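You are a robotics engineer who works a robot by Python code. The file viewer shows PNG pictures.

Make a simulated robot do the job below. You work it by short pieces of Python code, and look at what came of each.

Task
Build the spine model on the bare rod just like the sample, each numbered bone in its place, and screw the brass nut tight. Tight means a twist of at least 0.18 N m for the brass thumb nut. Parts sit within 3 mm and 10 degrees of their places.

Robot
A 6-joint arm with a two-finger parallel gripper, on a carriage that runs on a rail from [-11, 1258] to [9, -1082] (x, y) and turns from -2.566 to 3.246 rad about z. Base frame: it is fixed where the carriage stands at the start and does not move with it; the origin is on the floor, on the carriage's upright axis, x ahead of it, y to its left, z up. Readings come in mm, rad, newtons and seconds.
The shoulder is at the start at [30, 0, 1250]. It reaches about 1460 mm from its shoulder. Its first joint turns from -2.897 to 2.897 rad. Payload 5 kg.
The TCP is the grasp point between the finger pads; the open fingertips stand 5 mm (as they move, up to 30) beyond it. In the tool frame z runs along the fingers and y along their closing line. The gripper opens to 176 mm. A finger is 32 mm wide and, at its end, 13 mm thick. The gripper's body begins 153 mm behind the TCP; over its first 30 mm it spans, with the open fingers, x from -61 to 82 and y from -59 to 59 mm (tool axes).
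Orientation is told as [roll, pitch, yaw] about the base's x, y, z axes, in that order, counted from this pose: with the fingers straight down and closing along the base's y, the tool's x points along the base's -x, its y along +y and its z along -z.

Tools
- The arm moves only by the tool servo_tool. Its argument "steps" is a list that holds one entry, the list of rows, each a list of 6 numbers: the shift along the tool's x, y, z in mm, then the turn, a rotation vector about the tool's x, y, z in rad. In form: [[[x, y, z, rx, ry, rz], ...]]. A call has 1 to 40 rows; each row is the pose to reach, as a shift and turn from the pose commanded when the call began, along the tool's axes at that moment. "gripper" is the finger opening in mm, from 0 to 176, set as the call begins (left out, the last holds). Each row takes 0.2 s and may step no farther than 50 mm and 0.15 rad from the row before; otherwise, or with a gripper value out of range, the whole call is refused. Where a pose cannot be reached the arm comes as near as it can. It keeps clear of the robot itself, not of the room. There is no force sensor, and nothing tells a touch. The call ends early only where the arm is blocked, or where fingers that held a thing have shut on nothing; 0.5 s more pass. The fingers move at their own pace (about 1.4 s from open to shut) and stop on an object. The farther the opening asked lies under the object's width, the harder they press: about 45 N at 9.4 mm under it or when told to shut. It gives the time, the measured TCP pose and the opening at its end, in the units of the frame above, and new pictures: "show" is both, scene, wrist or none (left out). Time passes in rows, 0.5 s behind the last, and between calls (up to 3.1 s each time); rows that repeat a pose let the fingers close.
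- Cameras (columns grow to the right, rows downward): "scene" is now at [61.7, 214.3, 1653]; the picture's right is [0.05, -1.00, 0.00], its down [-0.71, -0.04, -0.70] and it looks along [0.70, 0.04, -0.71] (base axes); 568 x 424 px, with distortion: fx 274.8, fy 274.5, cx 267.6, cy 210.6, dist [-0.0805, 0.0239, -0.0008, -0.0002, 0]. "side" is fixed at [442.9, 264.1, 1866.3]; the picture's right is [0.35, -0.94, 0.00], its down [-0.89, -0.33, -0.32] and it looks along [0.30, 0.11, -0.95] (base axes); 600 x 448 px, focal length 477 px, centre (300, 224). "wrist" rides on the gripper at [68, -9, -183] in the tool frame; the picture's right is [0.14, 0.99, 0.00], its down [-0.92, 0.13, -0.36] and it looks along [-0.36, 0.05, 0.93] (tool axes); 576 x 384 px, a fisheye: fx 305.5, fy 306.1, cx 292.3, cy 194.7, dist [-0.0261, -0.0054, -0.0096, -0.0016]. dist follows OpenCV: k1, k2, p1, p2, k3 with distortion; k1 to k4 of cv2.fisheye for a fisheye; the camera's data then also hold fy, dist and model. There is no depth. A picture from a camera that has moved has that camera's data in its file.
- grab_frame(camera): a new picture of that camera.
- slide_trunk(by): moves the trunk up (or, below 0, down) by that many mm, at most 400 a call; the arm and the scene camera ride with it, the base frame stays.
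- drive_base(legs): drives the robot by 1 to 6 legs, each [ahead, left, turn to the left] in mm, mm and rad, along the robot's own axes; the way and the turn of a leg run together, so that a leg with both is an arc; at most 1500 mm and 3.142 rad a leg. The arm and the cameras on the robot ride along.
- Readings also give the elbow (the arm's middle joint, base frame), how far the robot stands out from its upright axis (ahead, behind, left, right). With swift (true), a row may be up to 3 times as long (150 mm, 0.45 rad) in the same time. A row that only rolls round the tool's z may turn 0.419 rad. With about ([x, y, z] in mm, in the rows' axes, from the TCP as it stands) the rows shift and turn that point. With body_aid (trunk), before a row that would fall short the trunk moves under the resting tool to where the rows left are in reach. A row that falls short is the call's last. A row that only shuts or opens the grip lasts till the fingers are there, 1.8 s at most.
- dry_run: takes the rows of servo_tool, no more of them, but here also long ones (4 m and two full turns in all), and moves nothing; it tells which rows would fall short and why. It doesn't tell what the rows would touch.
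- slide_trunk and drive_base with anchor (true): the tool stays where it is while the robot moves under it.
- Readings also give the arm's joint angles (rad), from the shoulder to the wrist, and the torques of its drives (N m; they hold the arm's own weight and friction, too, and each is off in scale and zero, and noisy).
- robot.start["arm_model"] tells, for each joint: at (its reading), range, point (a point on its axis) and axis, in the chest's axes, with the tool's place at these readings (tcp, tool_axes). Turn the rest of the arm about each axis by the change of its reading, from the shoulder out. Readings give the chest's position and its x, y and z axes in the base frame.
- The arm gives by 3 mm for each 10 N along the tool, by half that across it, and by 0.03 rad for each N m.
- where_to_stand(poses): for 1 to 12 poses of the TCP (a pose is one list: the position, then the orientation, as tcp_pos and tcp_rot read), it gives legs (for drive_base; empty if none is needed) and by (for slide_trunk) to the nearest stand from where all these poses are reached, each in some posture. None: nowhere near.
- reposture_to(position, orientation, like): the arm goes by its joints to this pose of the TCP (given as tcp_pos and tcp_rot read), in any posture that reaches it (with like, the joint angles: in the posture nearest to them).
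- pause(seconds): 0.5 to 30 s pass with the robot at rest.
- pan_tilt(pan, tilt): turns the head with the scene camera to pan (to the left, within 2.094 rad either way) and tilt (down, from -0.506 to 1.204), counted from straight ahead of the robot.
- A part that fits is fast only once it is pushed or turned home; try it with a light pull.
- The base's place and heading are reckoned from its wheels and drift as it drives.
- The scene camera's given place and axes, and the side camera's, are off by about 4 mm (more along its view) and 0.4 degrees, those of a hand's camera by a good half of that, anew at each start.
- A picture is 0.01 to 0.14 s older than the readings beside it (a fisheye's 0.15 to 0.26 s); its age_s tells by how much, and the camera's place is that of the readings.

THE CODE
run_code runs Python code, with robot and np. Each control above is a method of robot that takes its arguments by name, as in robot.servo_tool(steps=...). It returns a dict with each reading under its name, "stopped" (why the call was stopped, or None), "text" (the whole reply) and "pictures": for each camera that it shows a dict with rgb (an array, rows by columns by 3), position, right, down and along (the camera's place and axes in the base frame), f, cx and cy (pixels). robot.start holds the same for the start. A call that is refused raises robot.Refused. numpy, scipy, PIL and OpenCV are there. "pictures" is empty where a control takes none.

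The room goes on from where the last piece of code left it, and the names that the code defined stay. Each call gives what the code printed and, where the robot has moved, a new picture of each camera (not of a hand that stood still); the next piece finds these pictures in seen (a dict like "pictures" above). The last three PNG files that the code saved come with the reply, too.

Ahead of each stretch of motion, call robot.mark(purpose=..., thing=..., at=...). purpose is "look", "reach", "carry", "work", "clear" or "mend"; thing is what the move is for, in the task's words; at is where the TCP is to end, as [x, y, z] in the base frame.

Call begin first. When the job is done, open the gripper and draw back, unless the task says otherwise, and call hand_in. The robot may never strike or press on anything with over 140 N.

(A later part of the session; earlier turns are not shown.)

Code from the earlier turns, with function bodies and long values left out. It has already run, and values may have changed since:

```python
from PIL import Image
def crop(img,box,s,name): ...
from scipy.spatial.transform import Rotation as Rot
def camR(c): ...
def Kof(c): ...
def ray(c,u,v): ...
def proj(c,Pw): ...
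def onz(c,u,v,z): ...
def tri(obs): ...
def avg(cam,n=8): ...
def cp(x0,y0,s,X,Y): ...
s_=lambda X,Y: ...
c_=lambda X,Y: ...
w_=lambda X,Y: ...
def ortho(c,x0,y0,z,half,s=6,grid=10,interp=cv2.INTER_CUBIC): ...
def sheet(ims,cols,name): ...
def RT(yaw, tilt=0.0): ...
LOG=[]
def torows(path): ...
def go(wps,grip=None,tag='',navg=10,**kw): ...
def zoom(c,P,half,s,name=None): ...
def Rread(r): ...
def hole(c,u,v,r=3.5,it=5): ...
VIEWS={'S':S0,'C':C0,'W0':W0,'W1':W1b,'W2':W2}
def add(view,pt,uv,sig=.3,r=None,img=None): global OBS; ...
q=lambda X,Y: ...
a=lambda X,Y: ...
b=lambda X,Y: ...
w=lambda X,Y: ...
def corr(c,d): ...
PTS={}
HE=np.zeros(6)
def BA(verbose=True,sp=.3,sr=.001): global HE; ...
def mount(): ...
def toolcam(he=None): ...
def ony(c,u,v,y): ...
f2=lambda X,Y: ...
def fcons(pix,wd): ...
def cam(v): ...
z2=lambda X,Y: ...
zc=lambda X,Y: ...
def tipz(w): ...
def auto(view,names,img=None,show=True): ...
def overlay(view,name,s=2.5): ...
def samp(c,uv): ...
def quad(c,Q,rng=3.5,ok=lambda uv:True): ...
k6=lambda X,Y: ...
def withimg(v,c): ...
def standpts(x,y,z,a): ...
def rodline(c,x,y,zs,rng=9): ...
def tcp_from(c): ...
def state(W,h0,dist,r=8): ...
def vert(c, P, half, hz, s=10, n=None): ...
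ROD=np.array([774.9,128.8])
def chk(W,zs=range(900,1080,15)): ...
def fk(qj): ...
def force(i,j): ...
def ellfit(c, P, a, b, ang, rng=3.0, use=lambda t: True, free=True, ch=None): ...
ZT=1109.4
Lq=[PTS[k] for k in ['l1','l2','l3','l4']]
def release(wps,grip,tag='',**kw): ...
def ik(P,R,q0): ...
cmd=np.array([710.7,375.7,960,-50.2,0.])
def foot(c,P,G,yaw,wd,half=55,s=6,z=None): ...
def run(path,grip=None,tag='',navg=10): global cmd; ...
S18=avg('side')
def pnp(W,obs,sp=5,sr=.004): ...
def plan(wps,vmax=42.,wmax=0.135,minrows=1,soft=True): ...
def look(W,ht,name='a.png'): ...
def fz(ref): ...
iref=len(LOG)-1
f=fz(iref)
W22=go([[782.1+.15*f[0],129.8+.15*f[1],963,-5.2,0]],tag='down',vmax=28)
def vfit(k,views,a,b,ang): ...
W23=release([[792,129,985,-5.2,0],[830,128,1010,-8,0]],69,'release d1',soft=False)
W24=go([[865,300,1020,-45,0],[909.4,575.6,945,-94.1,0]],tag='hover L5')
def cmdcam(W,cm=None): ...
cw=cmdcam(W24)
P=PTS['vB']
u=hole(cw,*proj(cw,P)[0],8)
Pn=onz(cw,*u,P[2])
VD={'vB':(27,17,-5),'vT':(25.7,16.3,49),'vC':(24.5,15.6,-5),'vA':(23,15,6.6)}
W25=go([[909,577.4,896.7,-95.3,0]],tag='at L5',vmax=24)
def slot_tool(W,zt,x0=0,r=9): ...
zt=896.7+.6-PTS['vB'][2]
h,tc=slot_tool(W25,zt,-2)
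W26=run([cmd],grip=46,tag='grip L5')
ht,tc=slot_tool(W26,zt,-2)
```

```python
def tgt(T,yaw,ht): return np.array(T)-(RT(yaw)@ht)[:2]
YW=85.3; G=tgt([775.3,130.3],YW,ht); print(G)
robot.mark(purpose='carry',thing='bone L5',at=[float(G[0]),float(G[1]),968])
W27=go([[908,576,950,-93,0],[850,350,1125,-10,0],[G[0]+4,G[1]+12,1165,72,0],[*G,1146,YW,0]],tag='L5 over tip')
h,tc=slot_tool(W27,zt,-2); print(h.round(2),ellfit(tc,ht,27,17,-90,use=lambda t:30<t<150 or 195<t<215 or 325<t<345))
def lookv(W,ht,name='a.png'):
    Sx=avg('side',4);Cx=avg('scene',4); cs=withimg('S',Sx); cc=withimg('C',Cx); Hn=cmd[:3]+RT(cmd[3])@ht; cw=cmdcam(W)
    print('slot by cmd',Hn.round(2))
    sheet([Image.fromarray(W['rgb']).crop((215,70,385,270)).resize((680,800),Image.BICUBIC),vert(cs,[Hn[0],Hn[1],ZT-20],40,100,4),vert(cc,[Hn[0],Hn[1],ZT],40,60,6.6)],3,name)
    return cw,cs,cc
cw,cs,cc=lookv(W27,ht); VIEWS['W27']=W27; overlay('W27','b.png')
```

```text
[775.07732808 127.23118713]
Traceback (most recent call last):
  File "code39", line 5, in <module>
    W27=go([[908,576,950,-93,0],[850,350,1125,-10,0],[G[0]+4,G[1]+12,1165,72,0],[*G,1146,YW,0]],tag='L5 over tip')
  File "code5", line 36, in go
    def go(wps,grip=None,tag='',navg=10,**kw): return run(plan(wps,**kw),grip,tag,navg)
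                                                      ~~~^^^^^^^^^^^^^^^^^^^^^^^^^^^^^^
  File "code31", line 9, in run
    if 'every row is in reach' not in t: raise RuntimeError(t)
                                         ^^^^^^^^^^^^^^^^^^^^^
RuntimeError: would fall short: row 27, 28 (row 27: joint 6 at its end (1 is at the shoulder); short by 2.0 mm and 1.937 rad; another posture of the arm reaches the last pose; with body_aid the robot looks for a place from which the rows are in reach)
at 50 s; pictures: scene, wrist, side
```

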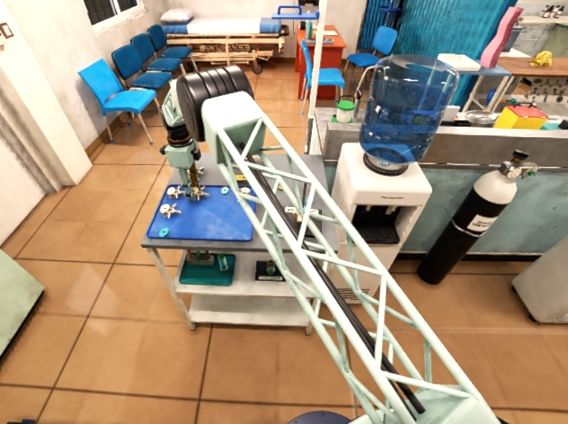

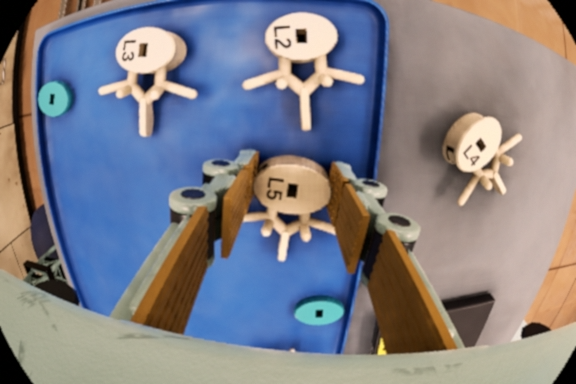

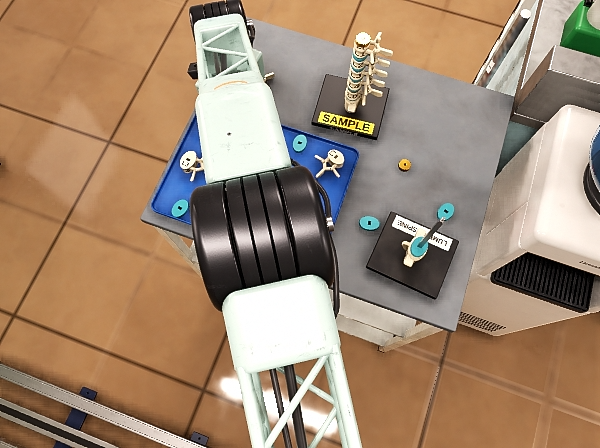

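```python
def torows(path):
    Rc=RT(cmd[3],cmd[4]); out=[]; prev=np.zeros(3)
    for p in path:
        rv=Rot.from_matrix(Rc.T@RT(p[3],p[4])).as_rotvec(); n=np.linalg.norm(rv)
        if n>1e-6: rv=min([rv,rv*(n-2*np.pi)/n],key=lambda v:np.linalg.norm(v-prev))
        prev=rv; out.append([float(v) for v in np.r_[Rc.T@(p[:3]-cmd[:3]),rv]])
    return out
robot.mark(purpose='carry',thing='bone L5',at=[float(G[0]),float(G[1]),968])
W27=go([[908,576,950,-93,0],[850,350,1125,-10,0],[G[0]+4,G[1]+12,1165,72,0],[*G,1146,YW,0]],tag='L5 over tip')
h,tc=slot_tool(W27,zt,-2); print(h.round(2),ellfit(tc,ht,27,17,-90,use=lambda t:30<t<150 or 195<t<215 or 325<t<345))
def lookv(W,ht,name='a.png'):
    Sx=avg('side',4);Cx=avg('scene',4); cs=withimg('S',Sx); cc=withimg('C',Cx); Hn=cmd[:3]+RT(cmd[3])@ht; cw=cmdcam(W)
    print('slot by cmd',Hn.round(2))
    ims=[Image.fromarray(W['rgb']).crop((215,70,385,270)).resize((680,800),Image.BICUBIC),vert(cs,[Hn[0],Hn[1],ZT-20],40,100,4),vert(cc,[Hn[0],Hn[1],ZT],40,60,6.6)]
    S=Image.new('RGB',(sum(i.width for i in ims),800)); x=0
    for i in ims: S.paste(i,(x,0)); x+=i.width
    S.save(name)
    return cw,cs,cc
cw,cs,cc=lookv(W27,ht); VIEWS['W27']=W27; overlay('W27','b.png')
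```

```text
26 L5 over tip rows 28 t 56.1 cmd [ 775.1  127.2 1146.    85.3    0. ] err [-0.1  0.9  0.3] rot [-0.06  0.17 85.2 ] w 54.1 tq [-11.23, -55.13, 1.54, -21.97, -0.3, 0.46, 0.18]
[-3.07 -0.05  5.  ] [ -2.59  -0.07  26.66  16.95 -87.26   0.3 ]
slot by cmd [ 775.3  130.3 1141. ]
at 56 s; pictures: scene, wrist, side, a.png, b.png
```

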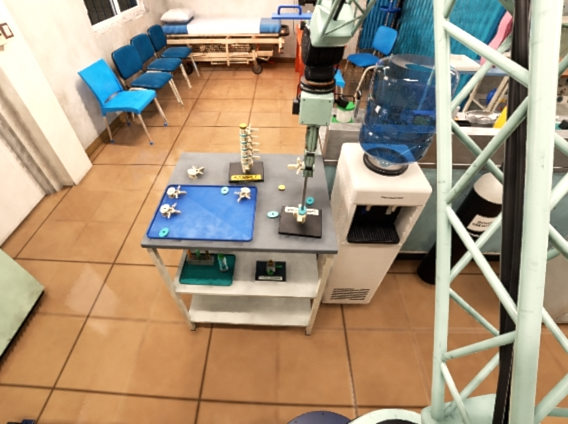

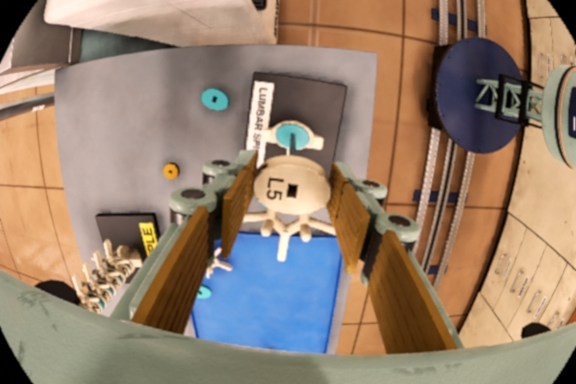

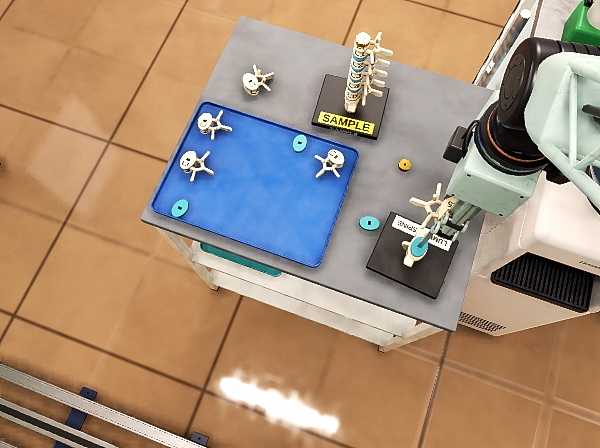

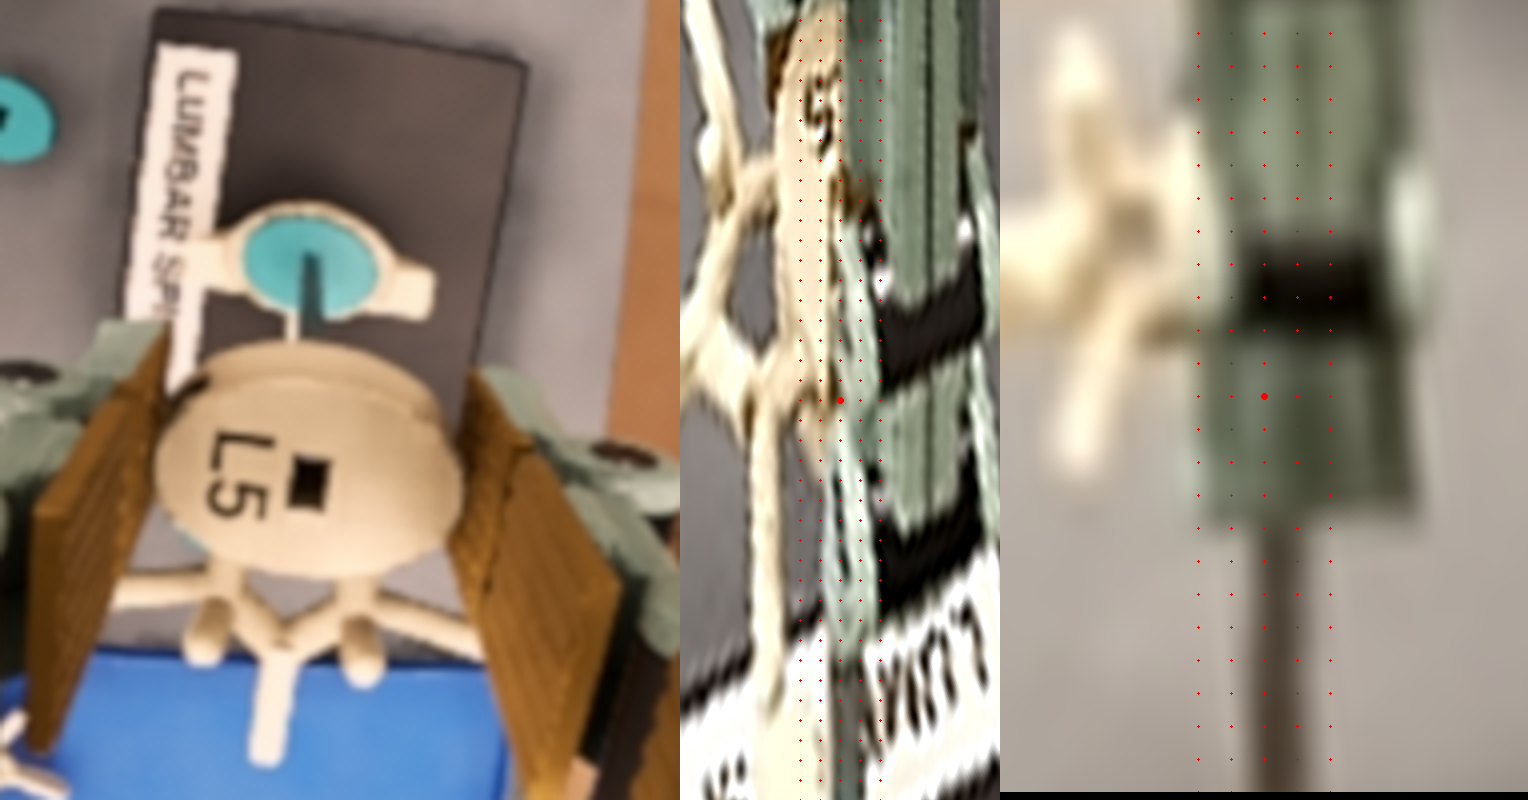

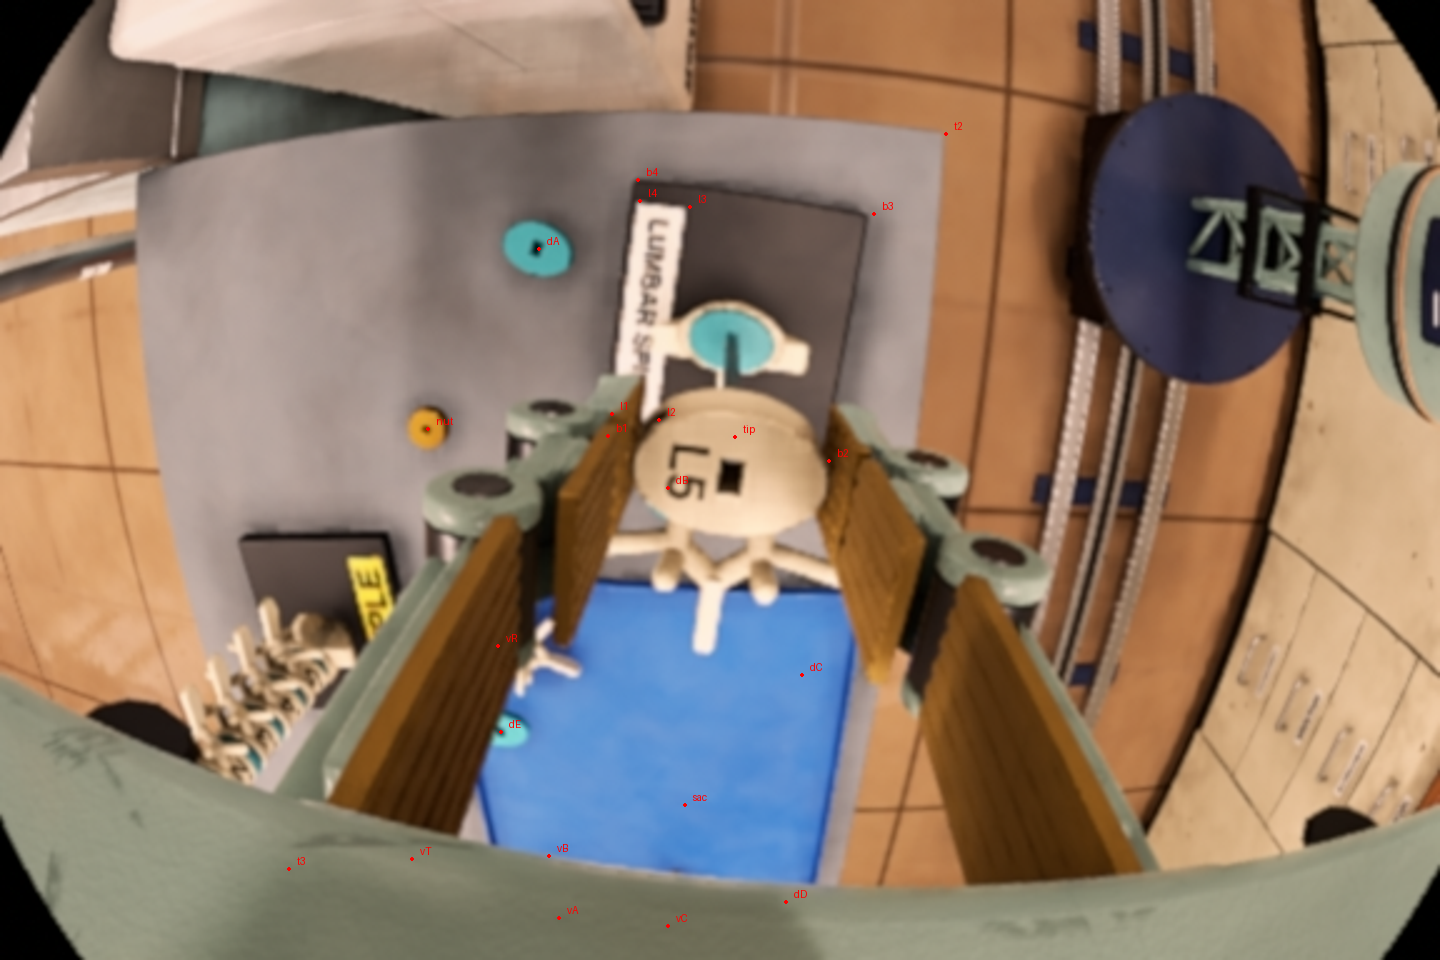

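```python
Hn=cmd[:3]+RT(cmd[3])@ht
print(rodline(cw,Hn[0],Hn[1],range(950,1010,10),rng=7))
ob=[(PTS[k],hole(W27,*q(X,Y),r)) for k,X,Y,r in [('dA',536,248,4.5),('nut',427,429,3)]]
o=quad(corr(W27,HE),Lq,ok=lambda uv:uv[1]<148)
ob+=[(PTS[k],proj(corr(W27,HE),p)[0]) for k,p in zip(['l1','l2','l3','l4'],o) if p is not None]+[(PTS['t2'],q(944,134))]
c27=pnp(W27,ob,sp=1); print(tcp_from(c27)); print(rodline(c27,*ROD,range(950,1010,10),rng=7)[1].T)
print(ellfit(cw,[*Hn[:2],936.5],22.2,15.5,-5),ellfit(c27,[*ROD,936.5],22.2,15.5,-5))
```

```text
(array([-0.99812072, -0.06127828]), array([[ 950.        ,    1.09806158,    5.70105876],
       [ 960.        ,    0.85794029,    6.07755125],
       [ 970.        ,    0.85698709,    6.21863456],
       [ 980.        ,    0.9358042 ,    6.43665177],
       [ 990.        ,    0.86064548,    6.35949609],
       [1000.        ,    0.72361866,    6.37715185]]))
pnp [ 0.6476 -0.2327 -0.1298 -0.0001  0.0013  0.0013] res [0.3 0.3 0.1 0.3 0.2]
(array([ 775.17567715,  126.86678621, 1146.03256651]), array([-0.11191214,  0.33195791, 85.23271767]))
[[ 950.          960.          970.          980.          990.         1000.        ]
 [   0.30152022    0.07945135    0.08674745    0.18288091    0.12497959    0.00050583]
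 [   5.7384736     6.08922223    6.20406012    6.42178677    6.35820771    6.343959  ]]
[774.56 130.51  22.73  14.67  -9.17   0.29] [774.94 128.87  22.68  14.68  -8.79   0.35]
at 56 s; pictures: none, as the robot has not moved
```

```python
TV=np.array([774.7,129.4]); TD=np.array([775.1,130.5])
def thread(G,yaw,zend,z1=1131):
    iref=len(LOG)-1; z0=cmd[2]
    run([np.array([*G,z0+(z1-z0)*s,yaw,0]) for s in (.2,.55,.88,1)],tag='enter',navg=3); f=fz(iref); print(f)
    assert f[2]<9 and LOG[-1]['r']['tcp_pos'][2]-cmd[2]<3.5, 'blocked'
    G=np.array(G)+.12*f[:2]*(np.abs(f[:2])>1.5)
    zs=[z1-6,z1-15,z1-27]; rest=zs[-1]-zend
    if rest>40:
        n=int(np.ceil((rest-22)/26)); zs+=list(np.linspace(zs[-1],zend+22,n+1)[1:])+[zend+8,zend+1.5,zend]
    else: zs=[z for z in zs if z>zend+6]+[zend+3,zend+.7,zend]
    W=run([np.array([*G,z,yaw,0]) for z in zs],tag='down'); print(fz(iref),fz(21))
    return W
G=tgt(TV,YW,ht)
W28=thread(G,YW,968.3)
crop(W28['rgb'],(170,60,420,384),3,'a.png')
```

```text
27 enter rows 4 t 57.3 cmd [ 774.5  126.3 1131.    85.3    0. ] err [ 0.  -0.2  0.1] rot [ 0.    0.17 85.2 ] w 54.1 tq [-12.85, -56.02, 2.3, -20.86, -0.16, 0.58, 0.21]
[ 0.6 -0.8  0.3]
28 down rows 11 t 59.6 cmd [774.5 126.3 968.3  85.3   0. ] err [0.5 0.8 2.3] rot [ 0.   -0.06 85.26] w 54.1 tq [-7.52, -59.15, 1.97, -13.12, -1.47, 1.57, 0.12]
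[3.2 7.  1.9] [1.8 7.5 2.6]
at 60 s; pictures: scene, wrist, side, a.png
```

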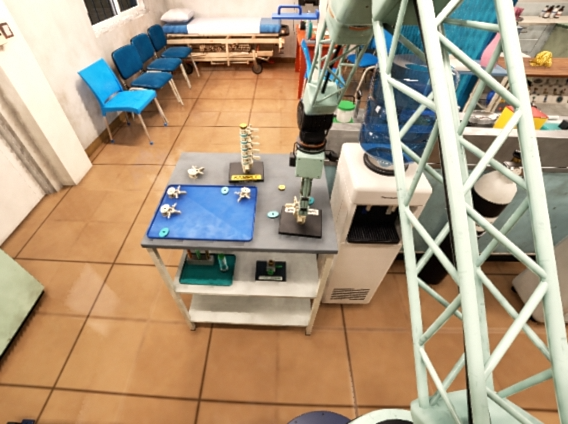

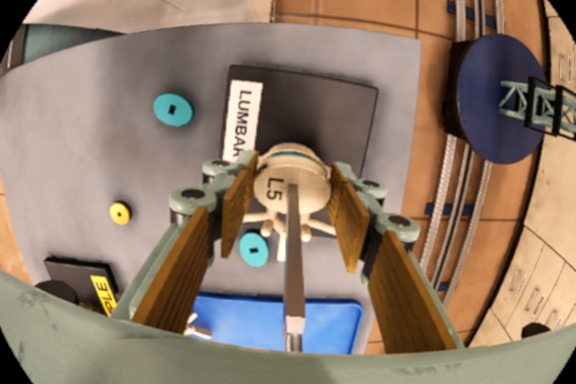

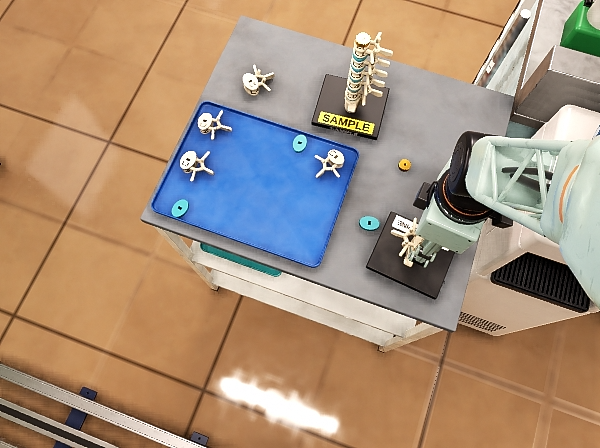

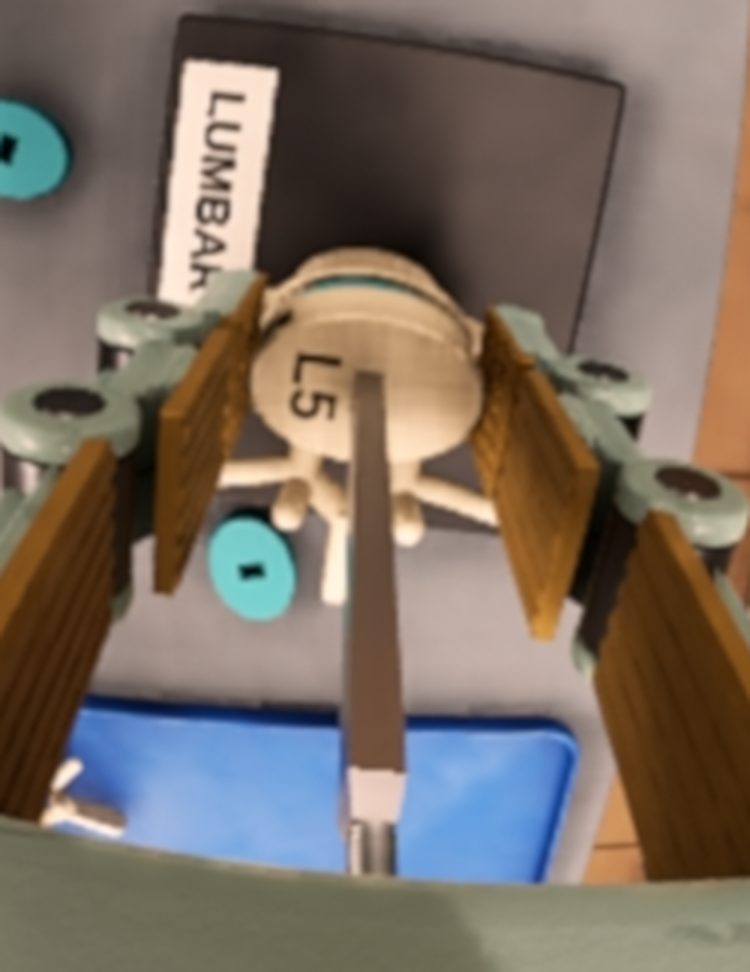

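```python
TV=np.array([775.0,130.2])
robot.mark(purpose='clear',thing='bone L5',at=[779,180,1035])
W29=release([[cmd[0],cmd[1]+1,1015,YW,0],[779,180,1035,YW-2,0]],66,'release L5',soft=False)
robot.mark(purpose='reach',thing='second disc',at=[811.3,239,891.7])
W30=go([[803,235,1030,50,0],[811.3,239,1005,-60,0],[811.3,239,935,-77.3,0]],grip=44,tag='hover dB')
def hoverdisc(W,k,name='c.png',off=0,wd=44):
    cw=cmdcam(W); P=PTS[k]; u=hole(cw,*proj(cw,P)[0],8); Pn=onz(cw,*u,P[2]); e=ellfit(cw,Pn,22.2,15.6,cmd[3]); print(Pn.round(1),e)
    G=Pn[:2]-off*RT(cmd[3])[:2,0]
    foot(cw,Pn,G,cmd[3],wd,half=60,s=6).save(name); return G,e
G,e=hoverdisc(W30,'dB')
crop(W29['rgb'],(200,20,400,220),4,'b.png')
```

```text
29 release L5 rows 5 t 61.3 cmd [ 779.   180.  1035.    83.3    0. ] err [-0.3 -1.9  2. ] rot [ 0.06  0.06 83.37] w 66.3 tq [-12.61, -60.2, 1.93, -17.9, -0.44, 0.51, 0.54]
30 hover dB rows 24 t 66.6 cmd [811.3 239.  935.  -77.3   0. ] err [ 0.9 -0.8 -0.3] rot [  0.06  -0.17 -77.12] w 43.3 tq [-11.02, -66.53, 2.37, -16.3, -0.2, 0.5, 0.23]
[808.9 238.4 869.9] [809.78 238.89  22.33  15.39 -78.3    0.2 ]
at 67 s; pictures: scene, wrist, side, c.png, b.png
```

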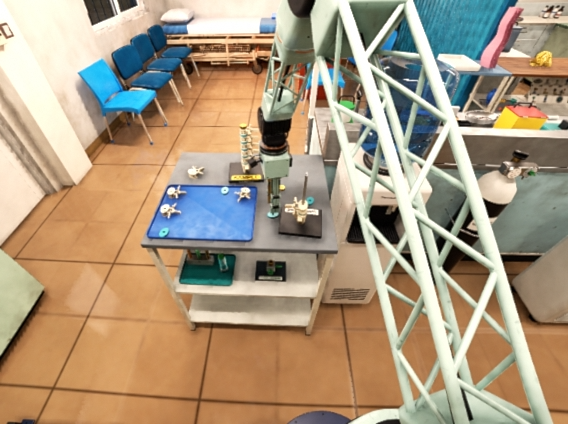

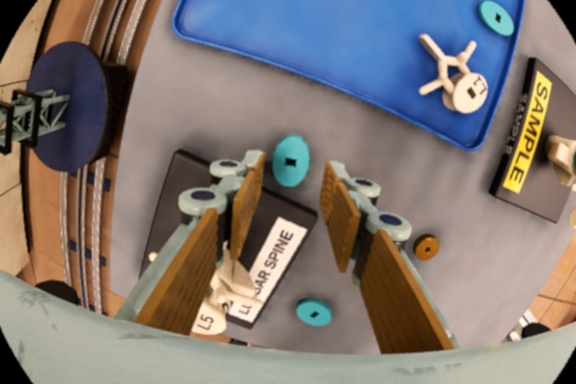

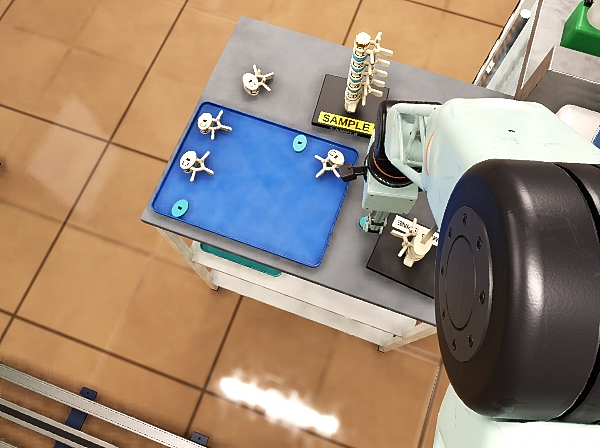

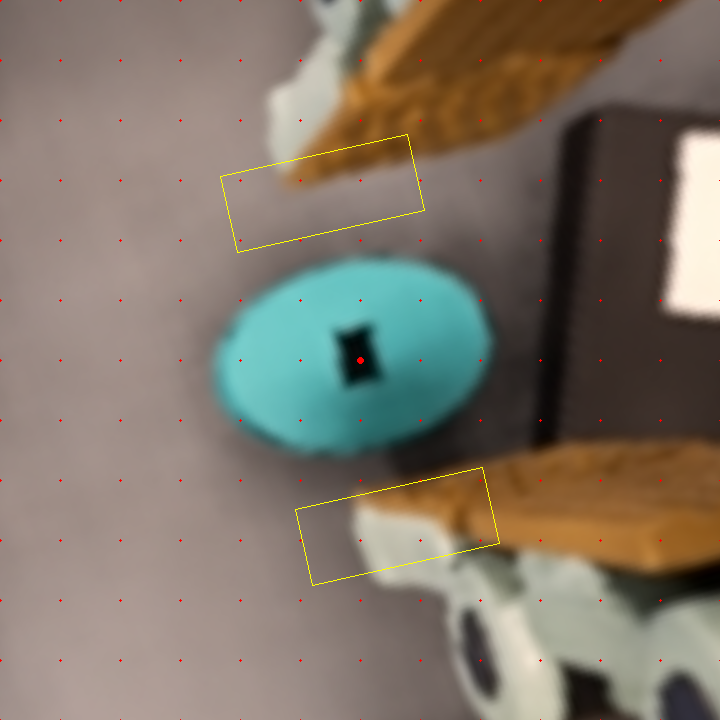

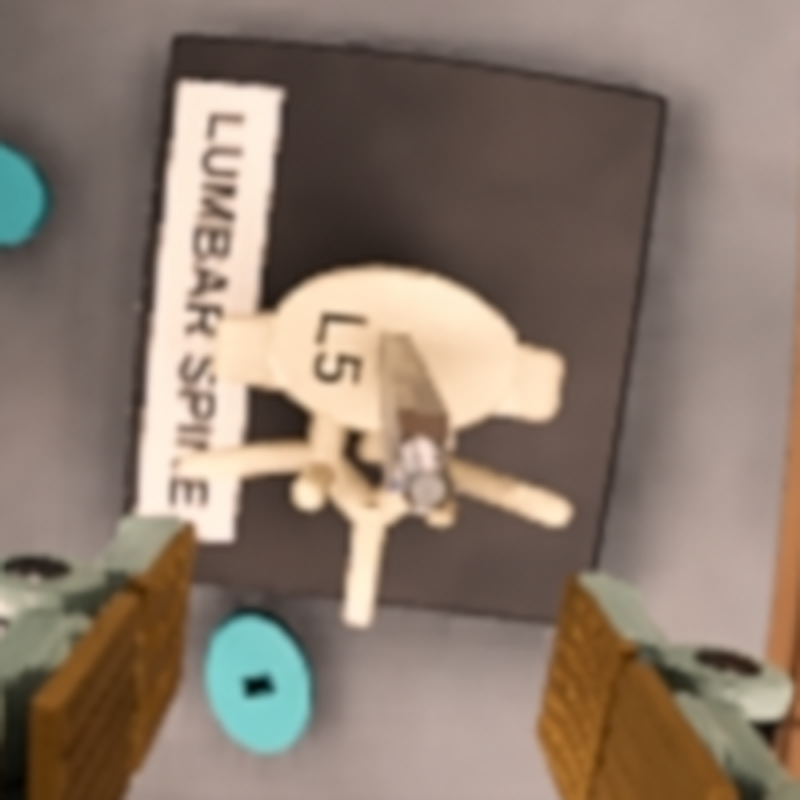

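```python
robot.mark(purpose='reach',thing='second disc',at=[809.6,240.6,891.9])
def pickdisc(G,yaw,z,k,off=0,grip=None):
    Wa=go([[*G,z,yaw,0]],grip=grip,tag='at '+k,vmax=24); f=force(-1,-2); print(f); assert f[2]<10
    zt=z+.5-PTS[k][2]; h,tc=slot_tool(Wa,zt,off); print(h.round(2)); assert abs(h[1])<2.5
    Wb=run([cmd],grip=23,tag='grip '+k); assert 29<LOG[-1]['r']['width']<33.5
    ht,tc=slot_tool(Wb,zt,h[0]); print(ht.round(2),ellfit(tc,ht,22.2,15.6,0,use=lambda t:not(70<t<110 or 250<t<290)))
    return ht
ht=pickdisc([809.6,240.6],-77.8,891.9,'dB',-2)
G=tgt(TD,-5.2,ht); print(G)
robot.mark(purpose='carry',thing='second disc',at=[float(G[0]),float(G[1]),995])
W=go([[809.6,241,960,-77.8,0],[803,220,1120,-45,0],[G[0]+3,G[1]+14,1158,-10,0],[*G,1143,-5.2,0]],tag='d2 over tip')
cw,cs,cc=look(W,ht)
```

```text
31 at dB rows 2 t 67.4 cmd [809.6 240.6 891.9 -77.8   0. ] err [-0.3  0.2  0.7] rot [  0.    -0.34 -77.58] w 43.3 tq [-11.42, -64.81, 1.03, -16.55, 0.12, 0.42, 0.22]
[ 0.1 -1.4  1.6]
[-1.52  0.03 22.53]
32 grip dB rows 1 t 68.1 cmd [809.6 240.6 891.9 -77.8   0. ] err [-0.3  0.2  0.9] rot [  0.    -0.29 -77.58] w 31.0 tq [-12.51, -66.3, 2.17, -16.5, 0.0, 0.52, 0.29]
[-2.99 -0.66 22.53] [-2.91  0.1  22.17 15.5  -1.13  0.14]
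[772.18013179 131.4296146 ]
33 d2 over tip rows 15 t 71.6 cmd [ 772.2  131.4 1143.    -5.2    0. ] err [-0.4 -1.  -0.2] rot [ 0.    0.23 -5.21] w 31.0 tq [-12.66, -55.11, 2.42, -22.09, -0.05, 0.54, 0.17]
slot by cmd [ 775.1   130.5  1120.47]
at 72 s; pictures: scene, wrist, side, a.png
```

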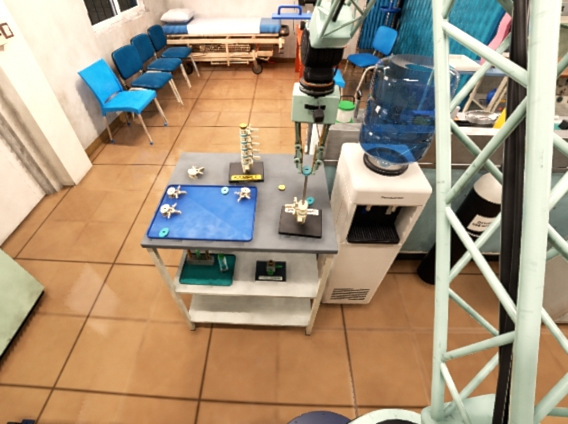

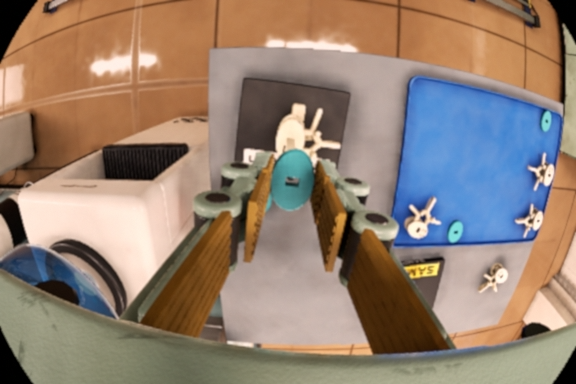

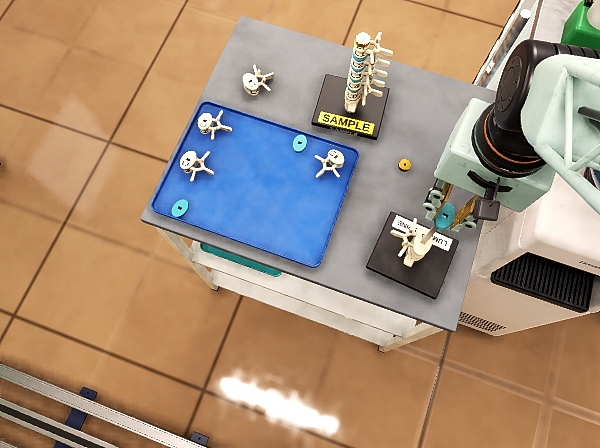

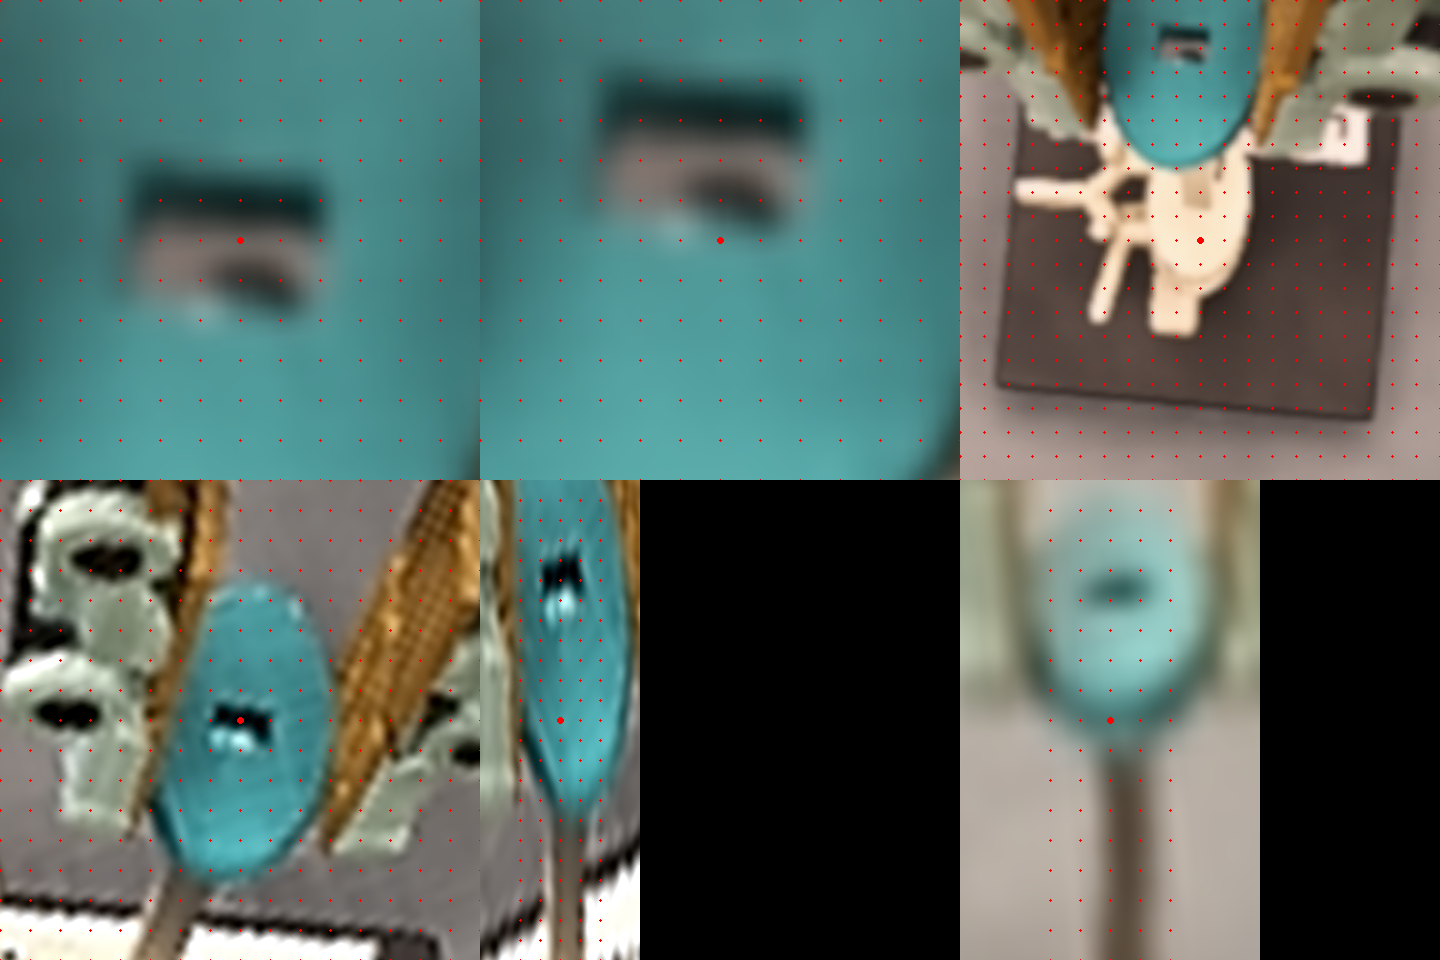

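```python
G=cmd[:2]+[.5,-1.0]
W=thread(G,-5.2,1003.5,z1=1133)
crop(W['rgb'],(170,60,420,384),3,'a.png')
```

```text
34 enter rows 4 t 72.6 cmd [ 772.7  130.4 1133.    -5.2    0. ] err [-0.2  0.9  1.4] rot [ 0.11  0.11 -5.21] w 31.0 tq [-10.74, -56.32, 1.67, -20.68, -0.18, 0.44, 0.38]
[-0.2  0.9  0.9]
35 down rows 10 t 74.9 cmd [ 772.7  130.4 1003.5   -5.2    0. ] err [ 0.8 -0.3  0.1] rot [ 0.06  0.   -5.16] w 31.0 tq [-11.95, -59.28, 2.03, -17.68, -0.21, 0.56, 0.3]
[0.6 1.  0.8] [-0.3  0.   0.7]
at 75 s; pictures: scene, wrist, side, a.png
```

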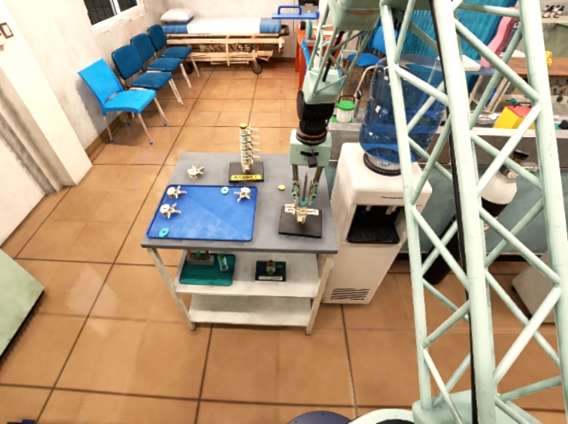

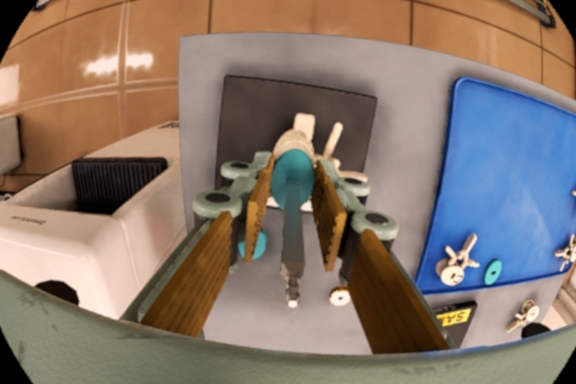

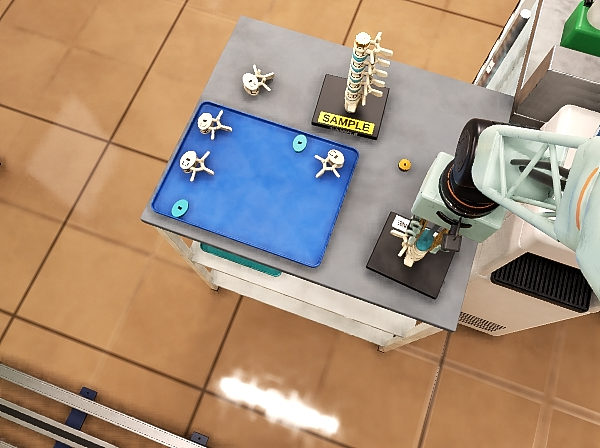

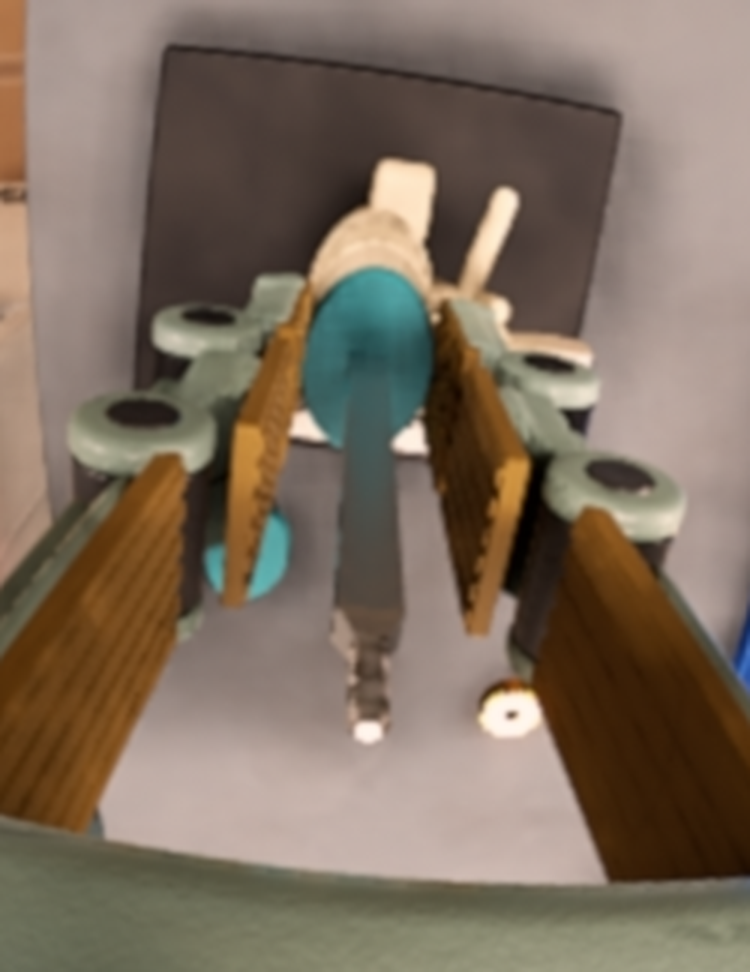

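```python
TD=np.array([775.4,130.3])
robot.mark(purpose='clear',thing='second disc',at=[825,128,1045])
Wr=release([[cmd[0]+8,130,1022,-5.2,0],[825,128,1045,-7,0]],66,'release d2',soft=False)
robot.mark(purpose='reach',thing='bone L4',at=[1047.7,619.2,892.2])
W=go([[890,400,1050,-22,0],[1000,598,1000,-37,0],[1047.7,619.2,940,-39.5,0]],tag='hover L4')
def hoverv(W,k,a_,b_,wd,name='c.png',off=-2):
    cw=cmdcam(W); P=PTS[k]; u=hole(cw,*proj(cw,P)[0],8); Pn=onz(cw,*u,P[2]); e=ellfit(cw,Pn,a_,b_,cmd[3]+90,use=lambda t:not(215<t<325)); print(Pn.round(1),e,'yaw',e[4]-90)
    G=Pn[:2]-off*RT(cmd[3])[:2,0]
    foot(cw,Pn,G,cmd[3],wd,half=70,s=5).save(name); return G,e
G,e=hoverv(W,'vT',25.6,16.7,66)
crop(Wr['rgb'],(210,30,390,200),4,'b.png')
```

```text
36 release d2 rows 3 t 76.6 cmd [ 825.  128. 1045.   -7.    0.] err [-0.1 -0.2  0.1] rot [-0.06 -0.06 -6.7 ] w 66.7 tq [-12.32, -63.14, 2.11, -20.01, -0.11, 0.64, 0.42]
Traceback (most recent call last):
  File "code46", line 6, in <module>
    W=go([[890,400,1050,-22,0],[1000,598,1000,-37,0],[1047.7,619.2,940,-39.5,0]],tag='hover L4')
  File "code5", line 36, in go
    def go(wps,grip=None,tag='',navg=10,**kw): return run(plan(wps,**kw),grip,tag,navg)
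                                                      ~~~^^^^^^^^^^^^^^^^^^^^^^^^^^^^^^
  File "code31", line 9, in run
    if 'every row is in reach' not in t: raise RuntimeError(t)
                                         ^^^^^^^^^^^^^^^^^^^^^
RuntimeError: would fall short: row 13, 14, 15, 16, 17 (row 13: the arm is stretched; short by 8.0 mm and 0.0 rad; no clear posture reaches the last pose from here; it does with the tool turned by [0.401, -0.332, 0.0] rad about the base axes; with body_aid the robot looks for a place from which the rows are in reach)
at 77 s; pictures: scene, wrist, side
```

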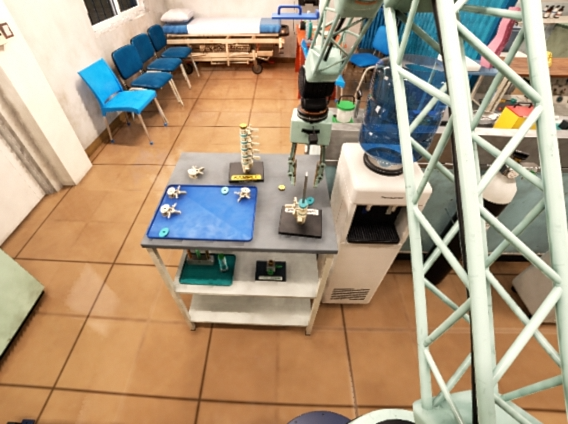

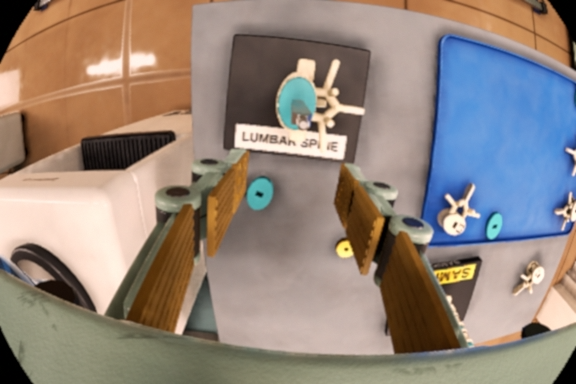

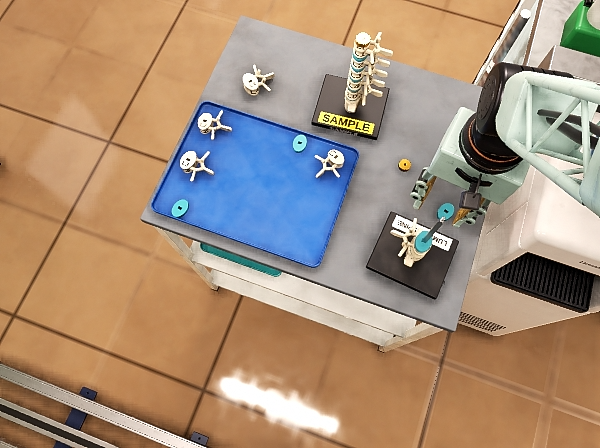

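```python
print(robot.where_to_stand(poses=[[1047.7,619.2,892,0,0,-.69],[1047.7,619.2,980,0,0,-.69],[775,127,1165,0,0,1.49],[896,87,892,0,0,2.78]])['text'])
Wr2=Wr; cmr2=cmd.copy()
robot.mark(purpose='reach',thing='bone L4',at=[1047.7,619.2,892.2])
r=robot.drive_base(legs=[[0,260,0]]); print(r['text'])
W=avg('wrist'); VIEWS['W37']=W; overlay('W37','a.png'); print(tcp_from(corr(W,HE)))
```

```text
legs: [[-4.5, 533.1, 0.0]]
by: 0.0
time: 78.6
tcp_pos: [823.8, 381.7, 1045.2]
tcp_rot: [-0.002, 0.002, -0.126]
width: 66.7
joint angles: [-0.159, 0.726, 0.0, 1.707, -0.002, 0.707, 0.284]
joint torques: [-11.97, -62.54, 2.49, -20.87, -0.29, 0.83, 0.39]
elbow: [488.3, 328.8, 1703.6]
trunk travel left (down, up): [-217.0, 133.0]
robot x, y, heading: [-2.7, 255.8, -0.004]
stands out: [888.0, 247.0, 1232.0, 1571.0]
chest position: [-1.5, 256.7, 1250.9]
chest axes: [[1.0, -0.003, -0.0002], [0.003, 1.0, 0.0001], [0.0002, -0.0001, 1.0]]
head pan, tilt: [0.052, 0.792]
(array([ 823.45836417,  381.80488069, 1045.79789248]), array([-0.18767903, -0.02377608, -7.16157124]))
at 79 s; pictures: scene, wrist, side, a.png
```

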